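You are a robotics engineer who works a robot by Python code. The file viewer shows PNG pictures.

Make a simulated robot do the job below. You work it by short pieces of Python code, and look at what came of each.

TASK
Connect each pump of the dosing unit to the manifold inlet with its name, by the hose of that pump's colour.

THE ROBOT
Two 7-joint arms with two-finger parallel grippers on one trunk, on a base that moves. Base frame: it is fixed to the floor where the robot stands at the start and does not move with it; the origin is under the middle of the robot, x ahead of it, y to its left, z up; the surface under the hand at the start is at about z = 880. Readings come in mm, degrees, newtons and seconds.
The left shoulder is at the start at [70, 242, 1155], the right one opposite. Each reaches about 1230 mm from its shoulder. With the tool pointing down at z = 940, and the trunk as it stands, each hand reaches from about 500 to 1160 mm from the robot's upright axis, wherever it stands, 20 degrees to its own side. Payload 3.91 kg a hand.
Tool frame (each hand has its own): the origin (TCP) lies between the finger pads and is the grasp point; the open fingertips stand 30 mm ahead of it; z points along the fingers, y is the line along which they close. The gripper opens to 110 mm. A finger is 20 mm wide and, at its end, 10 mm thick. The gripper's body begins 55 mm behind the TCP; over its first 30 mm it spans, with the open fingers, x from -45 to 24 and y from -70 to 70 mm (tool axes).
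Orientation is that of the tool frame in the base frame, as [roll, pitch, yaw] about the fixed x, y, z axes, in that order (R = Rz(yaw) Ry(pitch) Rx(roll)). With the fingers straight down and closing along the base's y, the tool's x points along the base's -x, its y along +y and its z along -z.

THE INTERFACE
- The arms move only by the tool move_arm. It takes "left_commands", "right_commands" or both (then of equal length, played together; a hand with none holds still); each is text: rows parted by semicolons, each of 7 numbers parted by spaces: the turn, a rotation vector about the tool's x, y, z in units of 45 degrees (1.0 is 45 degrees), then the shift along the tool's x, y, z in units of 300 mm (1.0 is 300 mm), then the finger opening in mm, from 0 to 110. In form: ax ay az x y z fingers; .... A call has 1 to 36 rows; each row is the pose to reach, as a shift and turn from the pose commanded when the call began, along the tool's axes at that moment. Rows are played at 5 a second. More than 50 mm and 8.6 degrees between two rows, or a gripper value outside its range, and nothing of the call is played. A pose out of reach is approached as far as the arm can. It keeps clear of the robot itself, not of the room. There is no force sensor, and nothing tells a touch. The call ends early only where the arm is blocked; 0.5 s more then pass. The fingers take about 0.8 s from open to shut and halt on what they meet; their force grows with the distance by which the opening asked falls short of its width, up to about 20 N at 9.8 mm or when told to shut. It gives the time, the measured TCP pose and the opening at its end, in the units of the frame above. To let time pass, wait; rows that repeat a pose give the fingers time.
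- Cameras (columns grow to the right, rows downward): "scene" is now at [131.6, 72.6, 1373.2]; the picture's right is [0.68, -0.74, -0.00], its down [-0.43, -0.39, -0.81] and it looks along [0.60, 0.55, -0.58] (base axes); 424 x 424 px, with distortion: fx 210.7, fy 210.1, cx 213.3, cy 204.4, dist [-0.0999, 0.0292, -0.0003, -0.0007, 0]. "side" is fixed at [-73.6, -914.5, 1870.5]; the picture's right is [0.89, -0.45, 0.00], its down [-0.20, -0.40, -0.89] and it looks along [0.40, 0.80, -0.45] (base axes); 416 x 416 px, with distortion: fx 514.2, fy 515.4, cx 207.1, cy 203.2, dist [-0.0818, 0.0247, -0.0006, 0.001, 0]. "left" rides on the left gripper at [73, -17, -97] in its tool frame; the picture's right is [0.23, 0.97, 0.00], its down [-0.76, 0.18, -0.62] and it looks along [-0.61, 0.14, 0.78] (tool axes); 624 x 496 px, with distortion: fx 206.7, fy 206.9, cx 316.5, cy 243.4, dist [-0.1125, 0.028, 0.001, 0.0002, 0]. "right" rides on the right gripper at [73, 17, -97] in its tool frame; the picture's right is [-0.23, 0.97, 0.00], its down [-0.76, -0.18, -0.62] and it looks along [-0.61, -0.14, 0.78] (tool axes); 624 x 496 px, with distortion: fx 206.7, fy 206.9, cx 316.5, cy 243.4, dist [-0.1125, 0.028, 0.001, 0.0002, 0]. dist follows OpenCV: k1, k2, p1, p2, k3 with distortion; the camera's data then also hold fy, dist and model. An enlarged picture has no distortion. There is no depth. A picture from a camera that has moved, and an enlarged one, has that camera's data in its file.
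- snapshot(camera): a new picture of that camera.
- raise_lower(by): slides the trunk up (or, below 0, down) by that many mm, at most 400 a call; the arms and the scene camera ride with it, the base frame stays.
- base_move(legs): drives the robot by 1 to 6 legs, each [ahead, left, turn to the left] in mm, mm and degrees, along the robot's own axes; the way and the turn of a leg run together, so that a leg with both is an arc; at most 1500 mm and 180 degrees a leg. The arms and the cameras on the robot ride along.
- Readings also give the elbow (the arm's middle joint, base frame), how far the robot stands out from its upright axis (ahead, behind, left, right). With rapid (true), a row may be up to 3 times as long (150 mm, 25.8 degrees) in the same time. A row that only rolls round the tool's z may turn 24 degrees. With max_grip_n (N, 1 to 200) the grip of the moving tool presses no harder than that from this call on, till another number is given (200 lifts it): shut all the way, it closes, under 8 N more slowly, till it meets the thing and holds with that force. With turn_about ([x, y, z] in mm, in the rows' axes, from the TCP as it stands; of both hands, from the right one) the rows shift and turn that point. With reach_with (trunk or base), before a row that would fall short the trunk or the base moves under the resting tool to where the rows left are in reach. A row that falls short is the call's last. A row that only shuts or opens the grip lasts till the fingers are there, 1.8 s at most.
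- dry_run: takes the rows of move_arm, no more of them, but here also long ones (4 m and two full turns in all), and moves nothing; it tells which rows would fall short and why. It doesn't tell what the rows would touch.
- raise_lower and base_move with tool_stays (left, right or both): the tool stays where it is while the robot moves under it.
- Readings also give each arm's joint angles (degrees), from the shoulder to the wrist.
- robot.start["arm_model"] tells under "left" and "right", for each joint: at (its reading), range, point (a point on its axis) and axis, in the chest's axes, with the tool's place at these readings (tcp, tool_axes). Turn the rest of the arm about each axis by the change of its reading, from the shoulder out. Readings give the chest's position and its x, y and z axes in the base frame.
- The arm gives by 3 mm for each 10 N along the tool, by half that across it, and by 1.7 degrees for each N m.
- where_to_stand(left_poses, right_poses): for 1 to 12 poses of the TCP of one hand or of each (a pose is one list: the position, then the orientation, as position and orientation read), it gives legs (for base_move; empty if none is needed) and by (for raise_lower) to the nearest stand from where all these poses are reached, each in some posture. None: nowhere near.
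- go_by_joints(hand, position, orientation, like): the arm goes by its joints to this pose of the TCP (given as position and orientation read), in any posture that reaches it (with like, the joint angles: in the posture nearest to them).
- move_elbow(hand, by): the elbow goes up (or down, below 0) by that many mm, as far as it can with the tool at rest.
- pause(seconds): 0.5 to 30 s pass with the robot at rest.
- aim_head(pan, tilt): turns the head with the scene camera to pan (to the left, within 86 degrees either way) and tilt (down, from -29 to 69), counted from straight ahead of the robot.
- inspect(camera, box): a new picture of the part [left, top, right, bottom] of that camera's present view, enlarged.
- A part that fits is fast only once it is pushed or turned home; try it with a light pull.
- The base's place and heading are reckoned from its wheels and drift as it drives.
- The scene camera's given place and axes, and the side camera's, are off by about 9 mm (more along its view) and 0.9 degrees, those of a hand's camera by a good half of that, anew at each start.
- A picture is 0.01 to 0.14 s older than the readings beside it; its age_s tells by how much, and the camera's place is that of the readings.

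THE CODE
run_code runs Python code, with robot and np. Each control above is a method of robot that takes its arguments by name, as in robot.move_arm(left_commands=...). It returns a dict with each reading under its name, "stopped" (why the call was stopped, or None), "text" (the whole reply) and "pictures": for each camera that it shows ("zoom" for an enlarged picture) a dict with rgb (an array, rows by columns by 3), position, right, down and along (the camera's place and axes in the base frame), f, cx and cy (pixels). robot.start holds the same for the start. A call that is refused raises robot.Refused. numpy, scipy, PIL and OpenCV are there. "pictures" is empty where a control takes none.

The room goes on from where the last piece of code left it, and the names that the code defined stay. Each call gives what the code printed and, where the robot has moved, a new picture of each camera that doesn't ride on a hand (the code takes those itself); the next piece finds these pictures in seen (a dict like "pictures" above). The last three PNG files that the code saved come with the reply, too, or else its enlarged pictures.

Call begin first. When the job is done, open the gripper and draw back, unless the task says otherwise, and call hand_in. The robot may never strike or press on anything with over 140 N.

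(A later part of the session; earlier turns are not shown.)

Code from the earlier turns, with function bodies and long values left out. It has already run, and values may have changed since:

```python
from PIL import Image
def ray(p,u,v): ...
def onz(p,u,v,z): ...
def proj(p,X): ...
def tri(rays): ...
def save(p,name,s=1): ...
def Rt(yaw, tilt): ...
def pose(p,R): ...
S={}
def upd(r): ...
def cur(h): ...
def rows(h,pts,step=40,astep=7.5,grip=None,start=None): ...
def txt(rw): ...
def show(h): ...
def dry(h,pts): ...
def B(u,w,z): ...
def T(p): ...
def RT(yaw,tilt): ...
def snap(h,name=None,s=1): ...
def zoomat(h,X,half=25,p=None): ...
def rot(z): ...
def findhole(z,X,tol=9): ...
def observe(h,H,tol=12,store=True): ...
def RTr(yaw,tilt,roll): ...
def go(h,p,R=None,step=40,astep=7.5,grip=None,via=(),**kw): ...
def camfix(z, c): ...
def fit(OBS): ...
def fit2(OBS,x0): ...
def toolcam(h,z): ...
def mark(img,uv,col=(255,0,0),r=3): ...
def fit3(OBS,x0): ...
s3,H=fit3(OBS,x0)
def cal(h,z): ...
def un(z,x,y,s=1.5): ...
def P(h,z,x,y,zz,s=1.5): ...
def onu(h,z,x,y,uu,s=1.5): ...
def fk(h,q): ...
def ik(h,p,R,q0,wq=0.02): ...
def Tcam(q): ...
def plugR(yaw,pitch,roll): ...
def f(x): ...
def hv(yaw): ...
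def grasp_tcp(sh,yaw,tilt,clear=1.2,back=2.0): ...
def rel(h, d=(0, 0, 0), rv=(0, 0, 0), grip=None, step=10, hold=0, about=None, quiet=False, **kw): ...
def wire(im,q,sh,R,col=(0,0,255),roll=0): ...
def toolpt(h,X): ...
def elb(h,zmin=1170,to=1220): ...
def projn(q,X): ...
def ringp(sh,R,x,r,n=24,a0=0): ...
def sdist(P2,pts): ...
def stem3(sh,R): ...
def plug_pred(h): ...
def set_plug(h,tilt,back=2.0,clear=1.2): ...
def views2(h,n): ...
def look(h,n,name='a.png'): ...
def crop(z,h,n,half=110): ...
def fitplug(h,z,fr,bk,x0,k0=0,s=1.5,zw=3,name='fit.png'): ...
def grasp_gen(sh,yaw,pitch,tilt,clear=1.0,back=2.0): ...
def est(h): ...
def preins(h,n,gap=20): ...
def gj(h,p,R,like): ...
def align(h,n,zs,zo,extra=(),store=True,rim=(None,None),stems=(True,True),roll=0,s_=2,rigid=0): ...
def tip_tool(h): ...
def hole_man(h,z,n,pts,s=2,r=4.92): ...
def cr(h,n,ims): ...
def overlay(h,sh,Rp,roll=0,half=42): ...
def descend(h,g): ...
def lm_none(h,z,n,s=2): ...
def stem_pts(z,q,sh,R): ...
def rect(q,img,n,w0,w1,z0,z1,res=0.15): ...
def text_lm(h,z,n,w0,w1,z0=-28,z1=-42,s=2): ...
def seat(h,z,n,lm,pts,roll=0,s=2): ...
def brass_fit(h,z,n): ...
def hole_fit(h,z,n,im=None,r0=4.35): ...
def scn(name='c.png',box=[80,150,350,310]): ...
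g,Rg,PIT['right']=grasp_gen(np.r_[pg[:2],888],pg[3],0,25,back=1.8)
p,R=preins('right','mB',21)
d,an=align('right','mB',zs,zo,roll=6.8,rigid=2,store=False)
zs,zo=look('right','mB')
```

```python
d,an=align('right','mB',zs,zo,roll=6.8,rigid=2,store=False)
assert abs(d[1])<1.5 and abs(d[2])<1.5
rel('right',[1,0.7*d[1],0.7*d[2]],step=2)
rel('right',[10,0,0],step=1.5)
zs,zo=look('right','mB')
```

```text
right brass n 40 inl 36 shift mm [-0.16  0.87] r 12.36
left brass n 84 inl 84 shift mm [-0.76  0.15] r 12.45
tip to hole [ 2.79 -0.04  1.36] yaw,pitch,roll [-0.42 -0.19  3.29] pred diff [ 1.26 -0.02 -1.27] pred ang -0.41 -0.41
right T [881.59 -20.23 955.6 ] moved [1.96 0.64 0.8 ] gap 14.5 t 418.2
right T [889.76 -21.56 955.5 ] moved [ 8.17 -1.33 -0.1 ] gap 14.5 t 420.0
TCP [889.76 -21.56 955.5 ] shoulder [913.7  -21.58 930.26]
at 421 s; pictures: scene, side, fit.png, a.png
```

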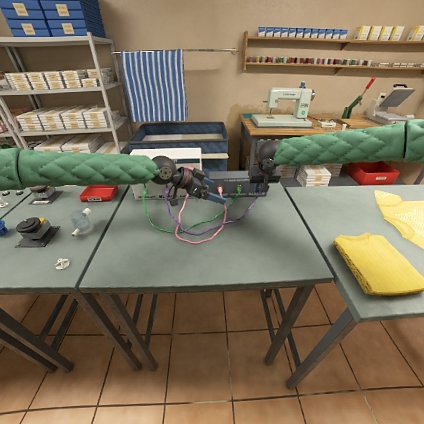

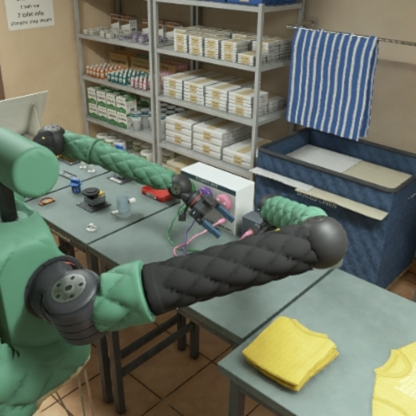

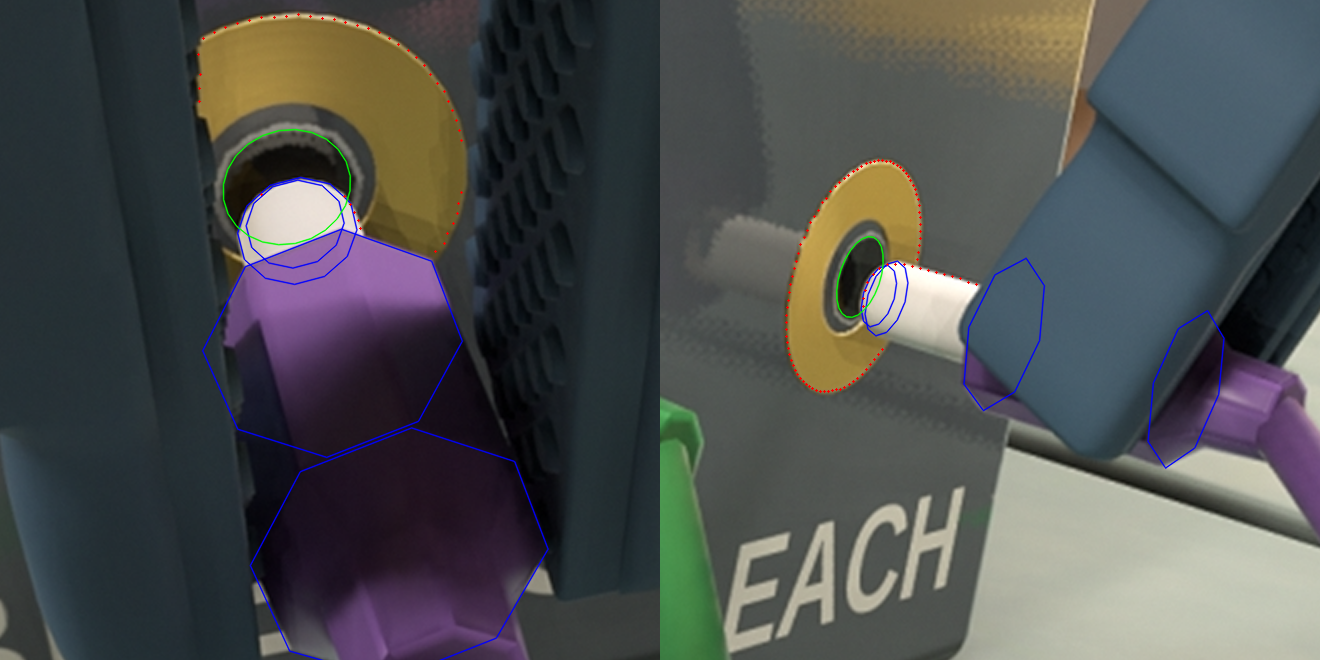

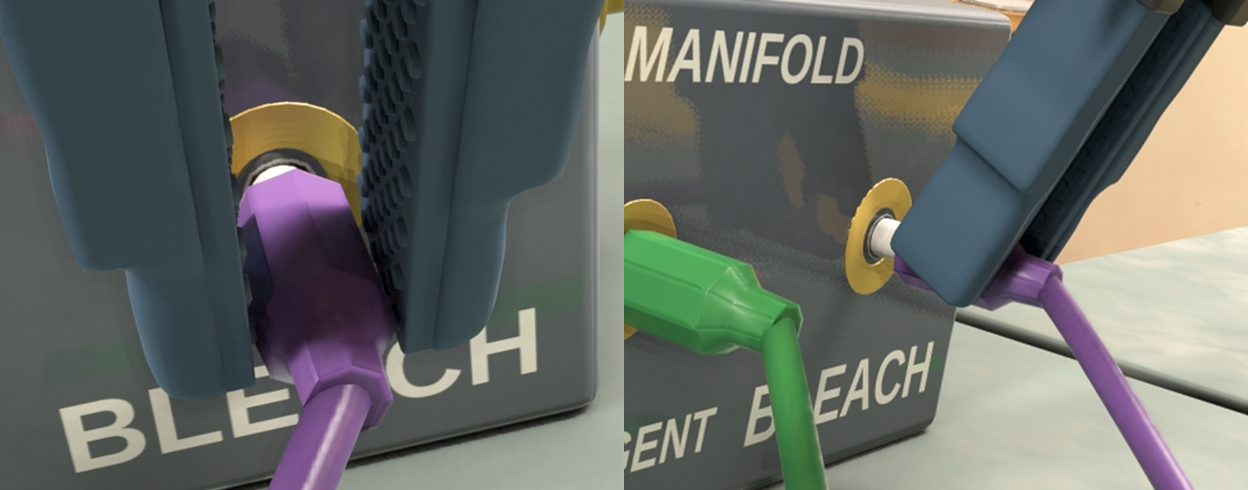

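```python
ims=[]
rel('right',[13,0,0],step=1.5,hold=3);cr('right','mB',ims)
rel('right',[2.5,0,0],step=1,hold=3);cr('right','mB',ims)
rel('right',[-9.5,0,0],step=1.5,hold=3);cr('right','mB',ims)
save(np.hstack(ims),'b.png')
```

```text
right T [898.73 -21.37 954.9 ] moved [ 8.97  0.19 -0.6 ] gap 14.5 t 423.0
TCP [898.73 -21.37 954.9 ] shoulder [922.4  -21.35 929.42]
right T [900.01 -21.11 955.  ] moved [1.28 0.26 0.1 ] gap 14.5 t 424.8
TCP [900.01 -21.11 955.  ] shoulder [923.59 -21.15 929.43]
right T [900.75 -21.4  953.8 ] moved [ 0.75 -0.29 -1.2 ] gap 14.5 t 427.4
TCP [900.53 -21.42 953.8 ] shoulder [924.82 -21.31 928.9 ]
at 428 s; pictures: scene, side, a.png, b.png
```

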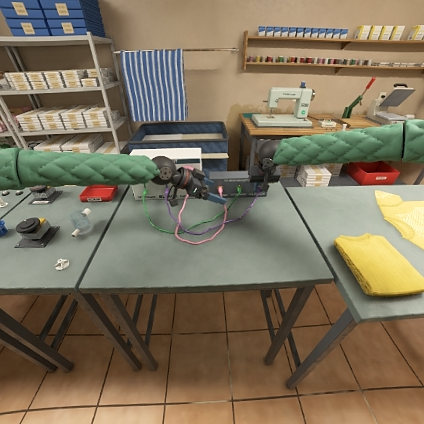

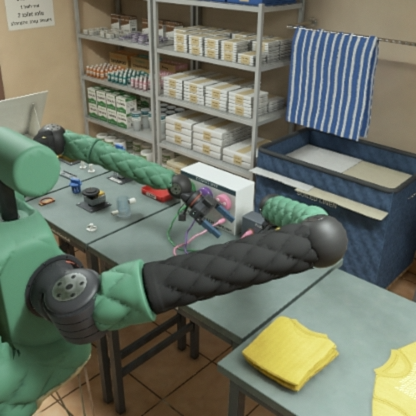

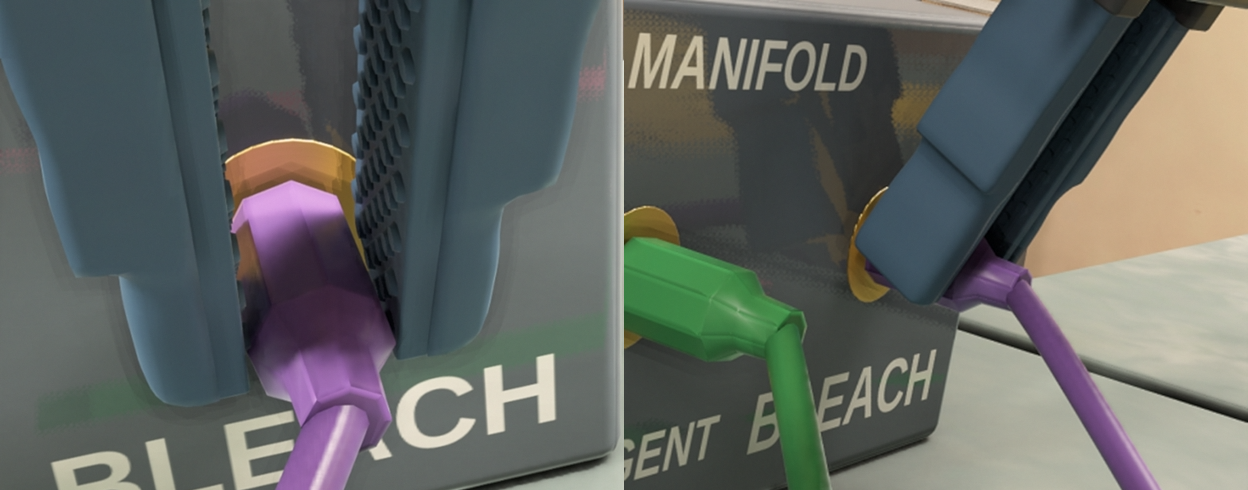

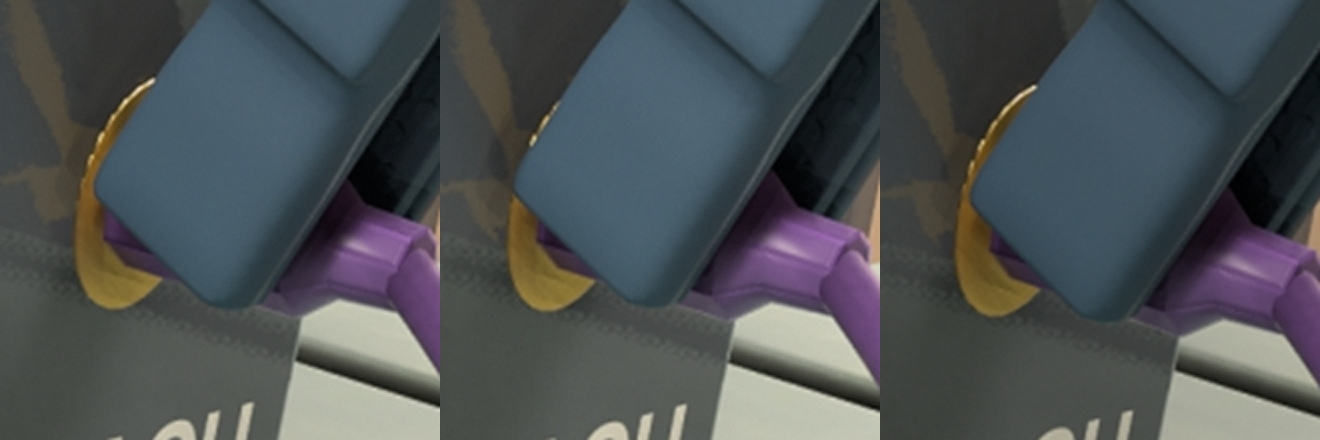

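```python
ims=[]
rel('right',[7.5,0,0],step=1.5,hold=3);cr('right','mB',ims)
rel('right',[-4.5,0,0],step=2)
rel('right',grip=34,hold=3)
rel('right',[-30,0,45],step=10)
upd(robot.pause(seconds=0.5))
zo=zoomat('left',H['mB']-B(12,0,0),30);save(rot(zo),'a.png',2);ims.append(crop(zo,'left','mB'));save(np.hstack(ims),'b.png')
go('left',B(740,450,1120),RT(-30,35),step=30);elb('left')
go('right',B(780,-100,1080),RT(10,30),step=25,grip=110);elb('right')
sc=scn('c.png',[110,140,300,260])
```

```text
right T [901.01 -21.29 955.1 ] moved [0.48 0.14 1.3 ] gap 14.5 t 429.6
TCP [901.01 -21.29 955.1 ] shoulder [924.82 -21.21 929.74]
right T [900.79 -21.31 954.9 ] moved [-0.22 -0.02 -0.2 ] gap 14.5 t 430.8
right T [899.9  -21.39 954.3 ] moved [-0.89 -0.09 -0.6 ] gap 34.0 t 432.0
right T [870.78 -21.31 999.6 ] moved [-29.12   0.09  45.3 ] gap 34.0 t 433.6
left T [ 739.35  449.33 1117.4 ] err [-0.65 -0.67 -2.6 ] gap 109.7 j [ 129.   62. -123.  123.   87.  -52.   34.] t 437.5
elbow [ 327.  899. 1331.] [ 129.   62. -123.  123.   87.  -52.   34.]
right T [ 776.16 -102.39 1078.2 ] err [-3.84 -2.39 -1.8 ] gap 109.9 j [ 120.   57. -118.  116.   80.  -60.   50.] t 439.2
elbow [ 340. -485. 1316.] [ 120.   57. -118.  116.   80.  -60.   50.]
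at 439 s; pictures: scene, side, a.png, b.png, c.png
```

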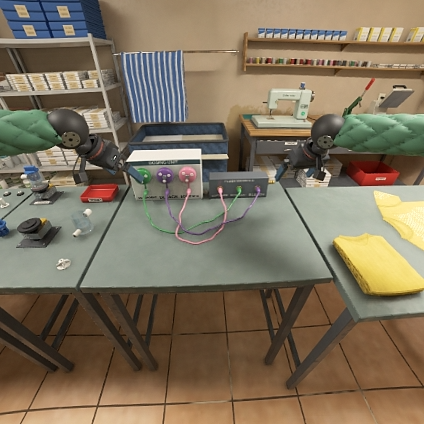

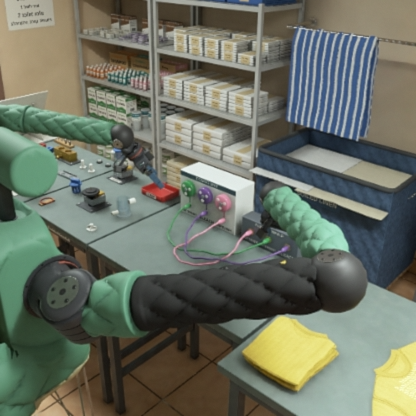

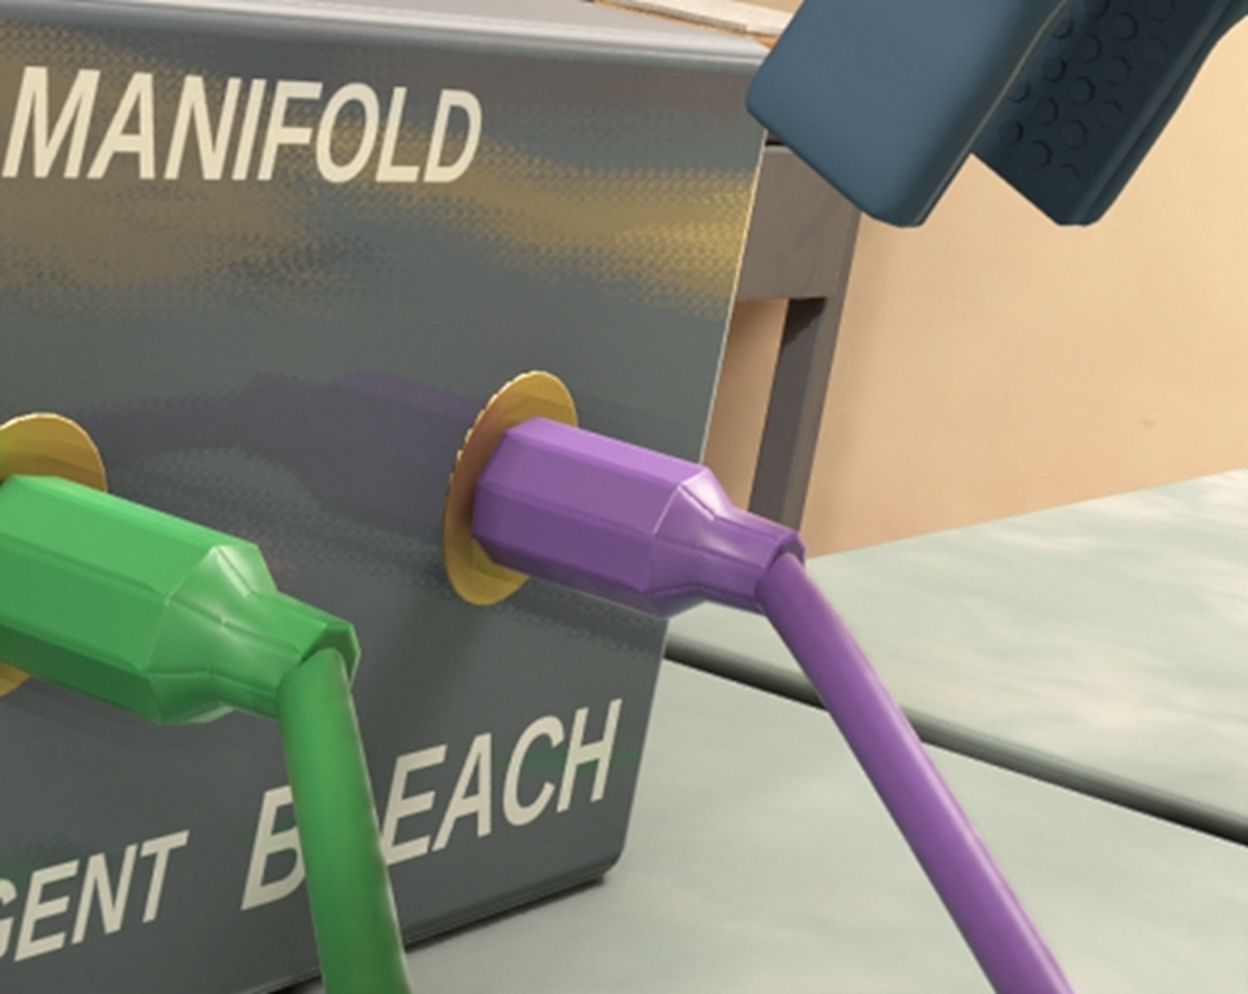

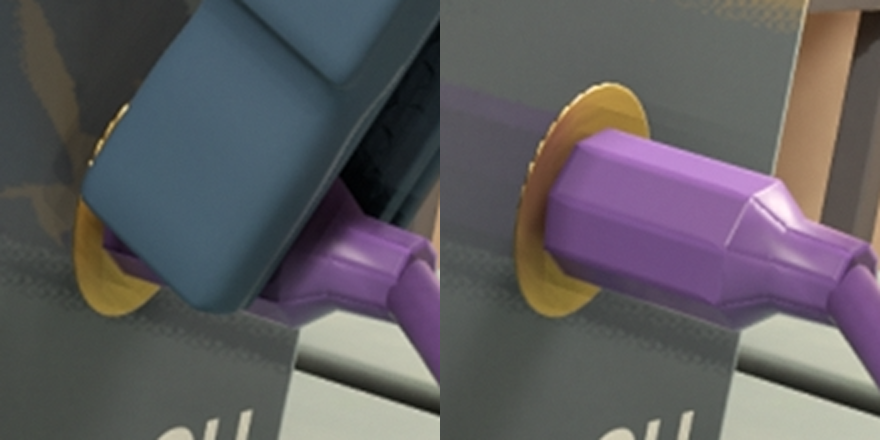

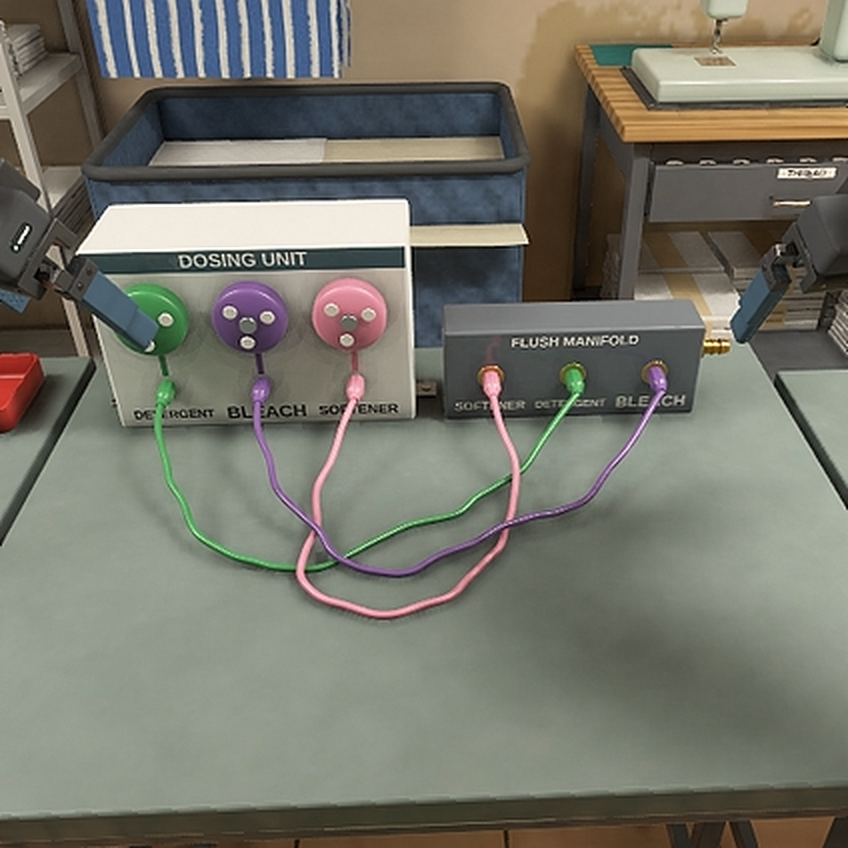

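```python
go('right',B(930,-190,1060),RT(88,48),via=[(B(830,-190,1100),RT(50,42))],step=25);elb('right')
go('left',B(938,630,1060),RT(-88,48),via=[(B(820,640,1120),RT(-60,42))],step=25);elb('left')
upd(robot.pause(seconds=1))
zr_=zoomat('right',B(915,50,930),32);zl_=zoomat('left',B(915,370,930),32)
print(T(cal('right',zr_)['position']),T(cal('left',zl_)['position']))
save(rot(zr_),'a.png',2);save(rot(zl_),'b.png',2)
```

```text
right T [ 932.78 -187.89 1058.5 ] err [ 2.78  2.11 -1.5 ] gap 109.9 j [ 96.  50. -97.  70. 140. -75. -78.] t 442.7
elbow [ 430. -446. 1197.] [ 96.  50. -97.  70. 140. -75. -78.]
left T [ 935.6   631.61 1068.4 ] err [-2.4   1.61  8.4 ] gap 109.7 j [ 103.   55. -107.   69.  146.  -76.  -82.] t 446.2
elbow [ 424.  858. 1227.] [ 103.   55. -107.   69.  146.  -76.  -82.]
[ 917.25 -299.45 1071.  ] [ 907.72  756.17 1083.95]
at 447 s; pictures: scene, side, a.png, b.png
```

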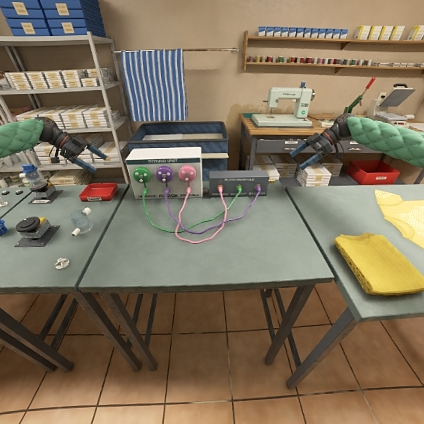

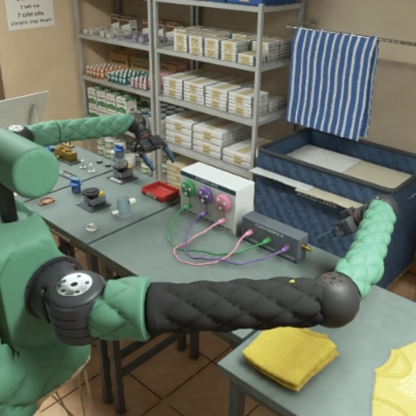

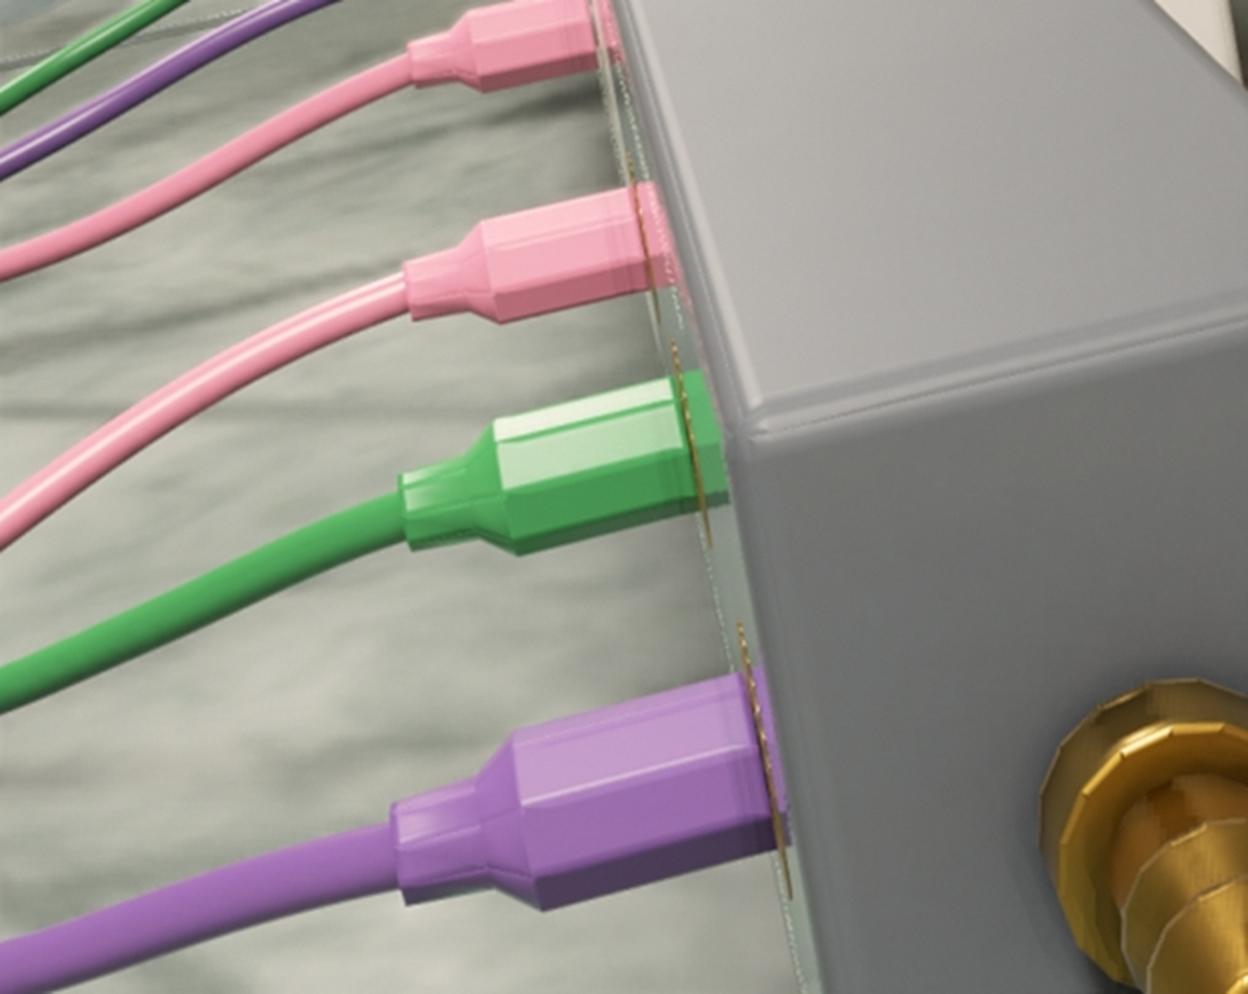

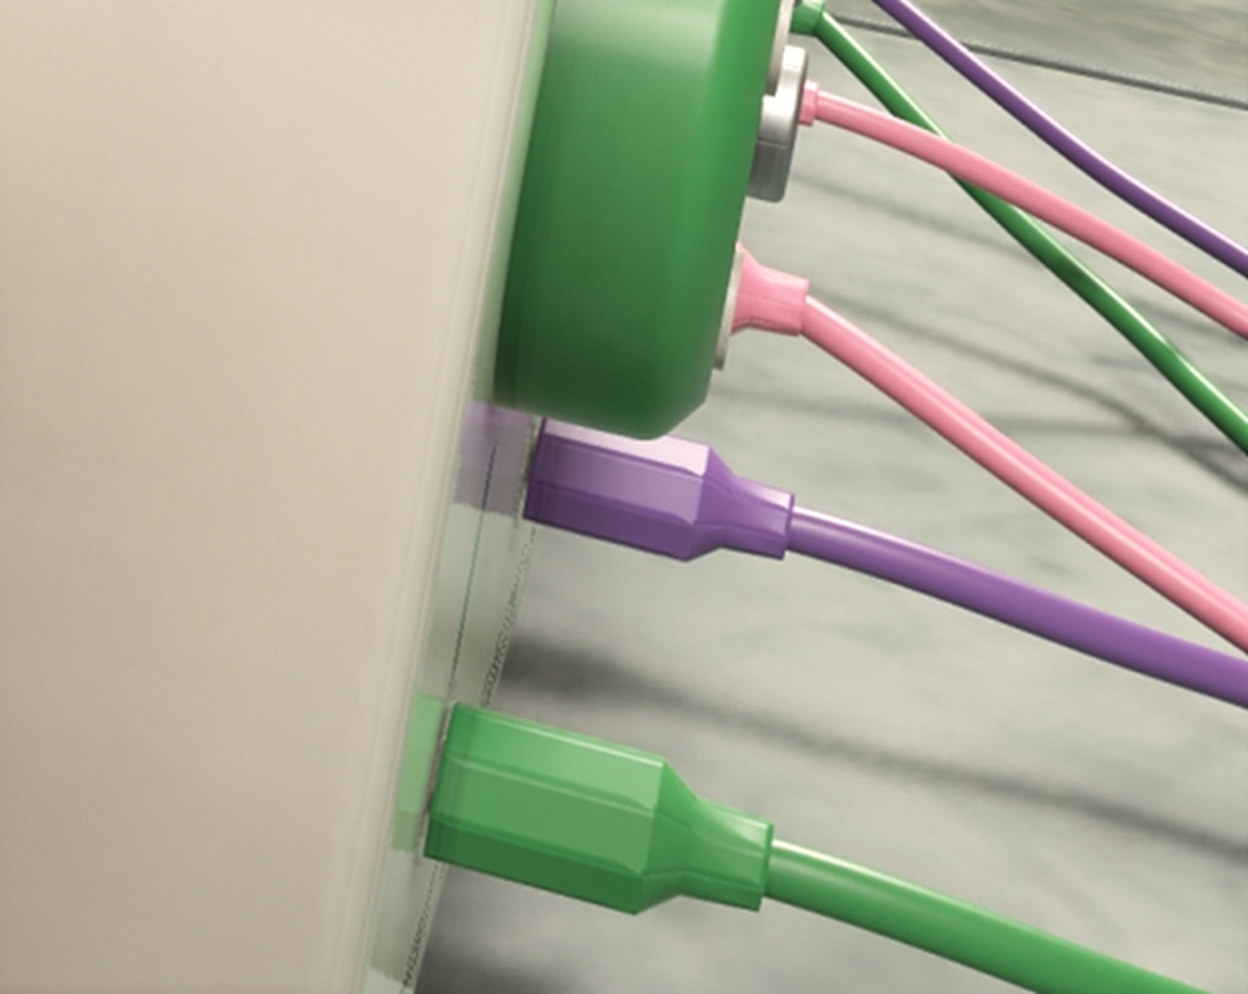

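```python
z=zoomat('right',B(915,320,930),18);save(rot(z),'a.png',2)
go('right',B(640,-150,1200),RT(20,25),via=[(B(830,-190,1130),RT(60,42))],step=30);elb('right')
go('left',B(640,580,1200),RT(-20,25),via=[(B(830,630,1140),RT(-60,42))],step=30);elb('left')
upd(robot.pause(seconds=3))
sc=scn('b.png',[110,140,300,260]);scn('c.png',[0,120,424,330])
print(S['left_finger_gap'],S['right_finger_gap'])
```

```text
right T [ 633.72 -153.77 1197.1 ] err [-6.28 -3.77 -2.9 ] gap 109.9 j [ 132.   71. -111.  126.   98.  -76.   33.] t 450.7
elbow [ 216. -547. 1294.] [ 132.   71. -111.  126.   98.  -76.   33.]
left T [ 643.85  580.48 1195.6 ] err [ 3.85  0.48 -4.4 ] gap 109.7 j [ 137.   77. -116.  125.   97.  -78.   30.] t 453.7
elbow [ 215.  956. 1272.] [ 137.   77. -116.  125.   97.  -78.   30.]
109.7 109.9
at 457 s; pictures: scene, side, a.png, b.png, c.png
```

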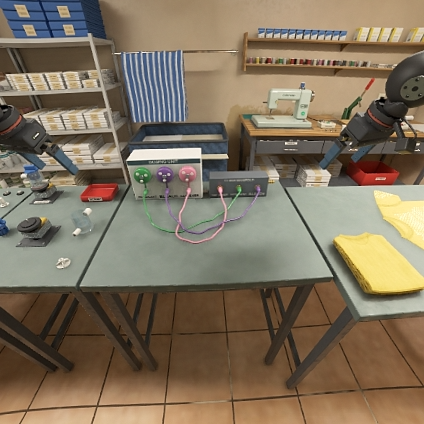

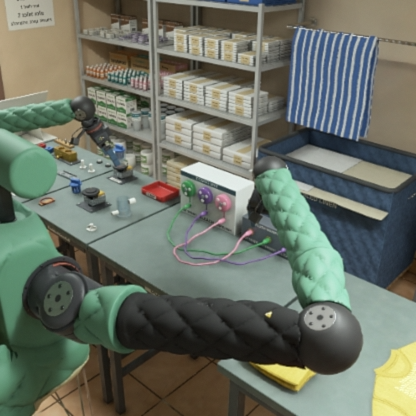

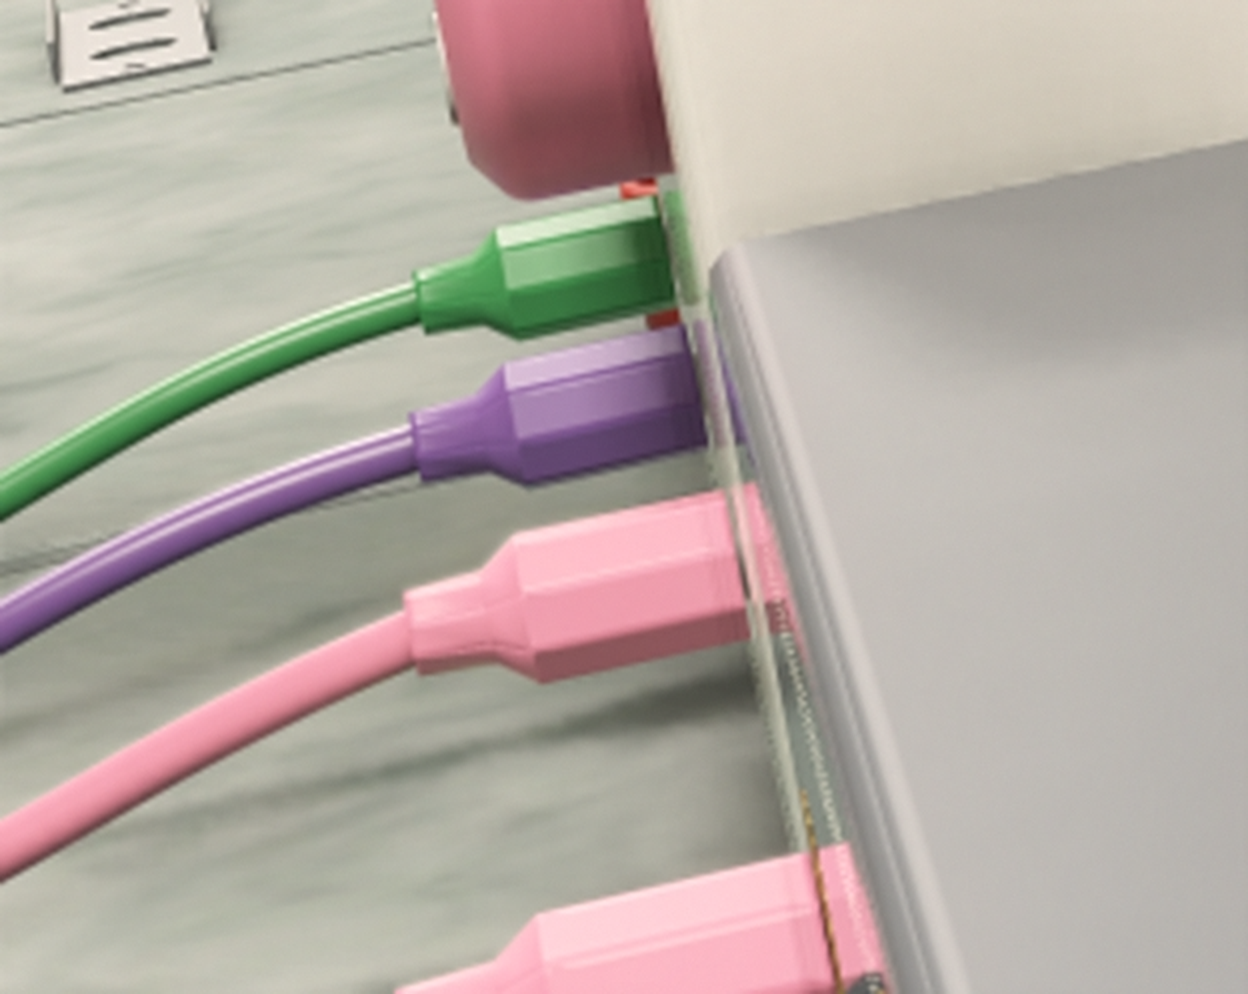

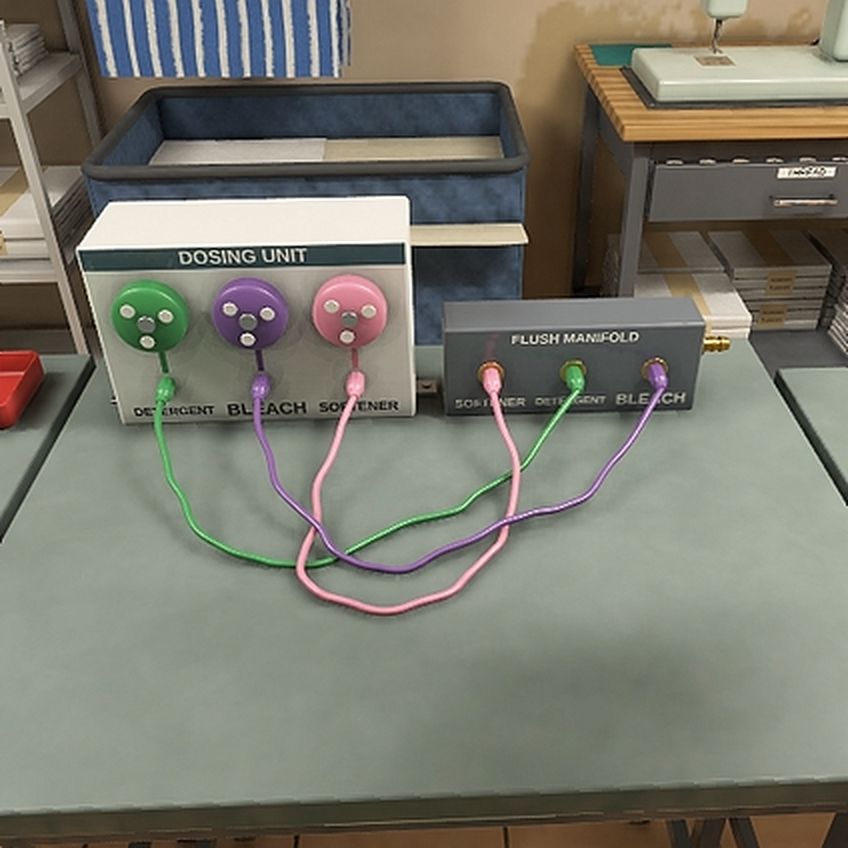

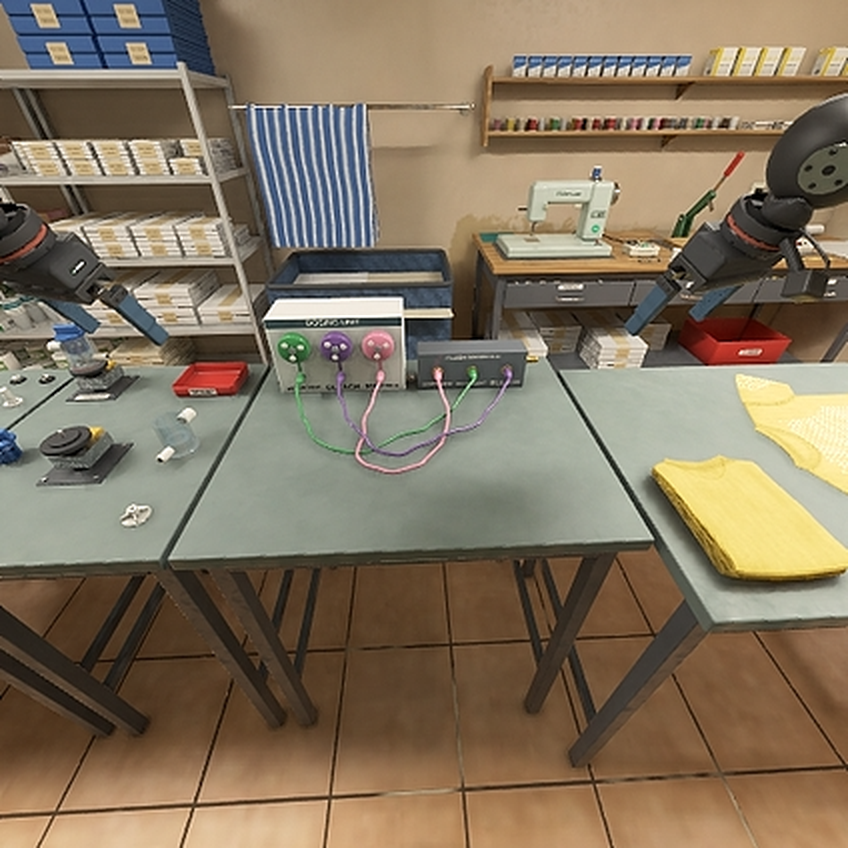

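Request:
hand_in()

```text
Handed in.
```

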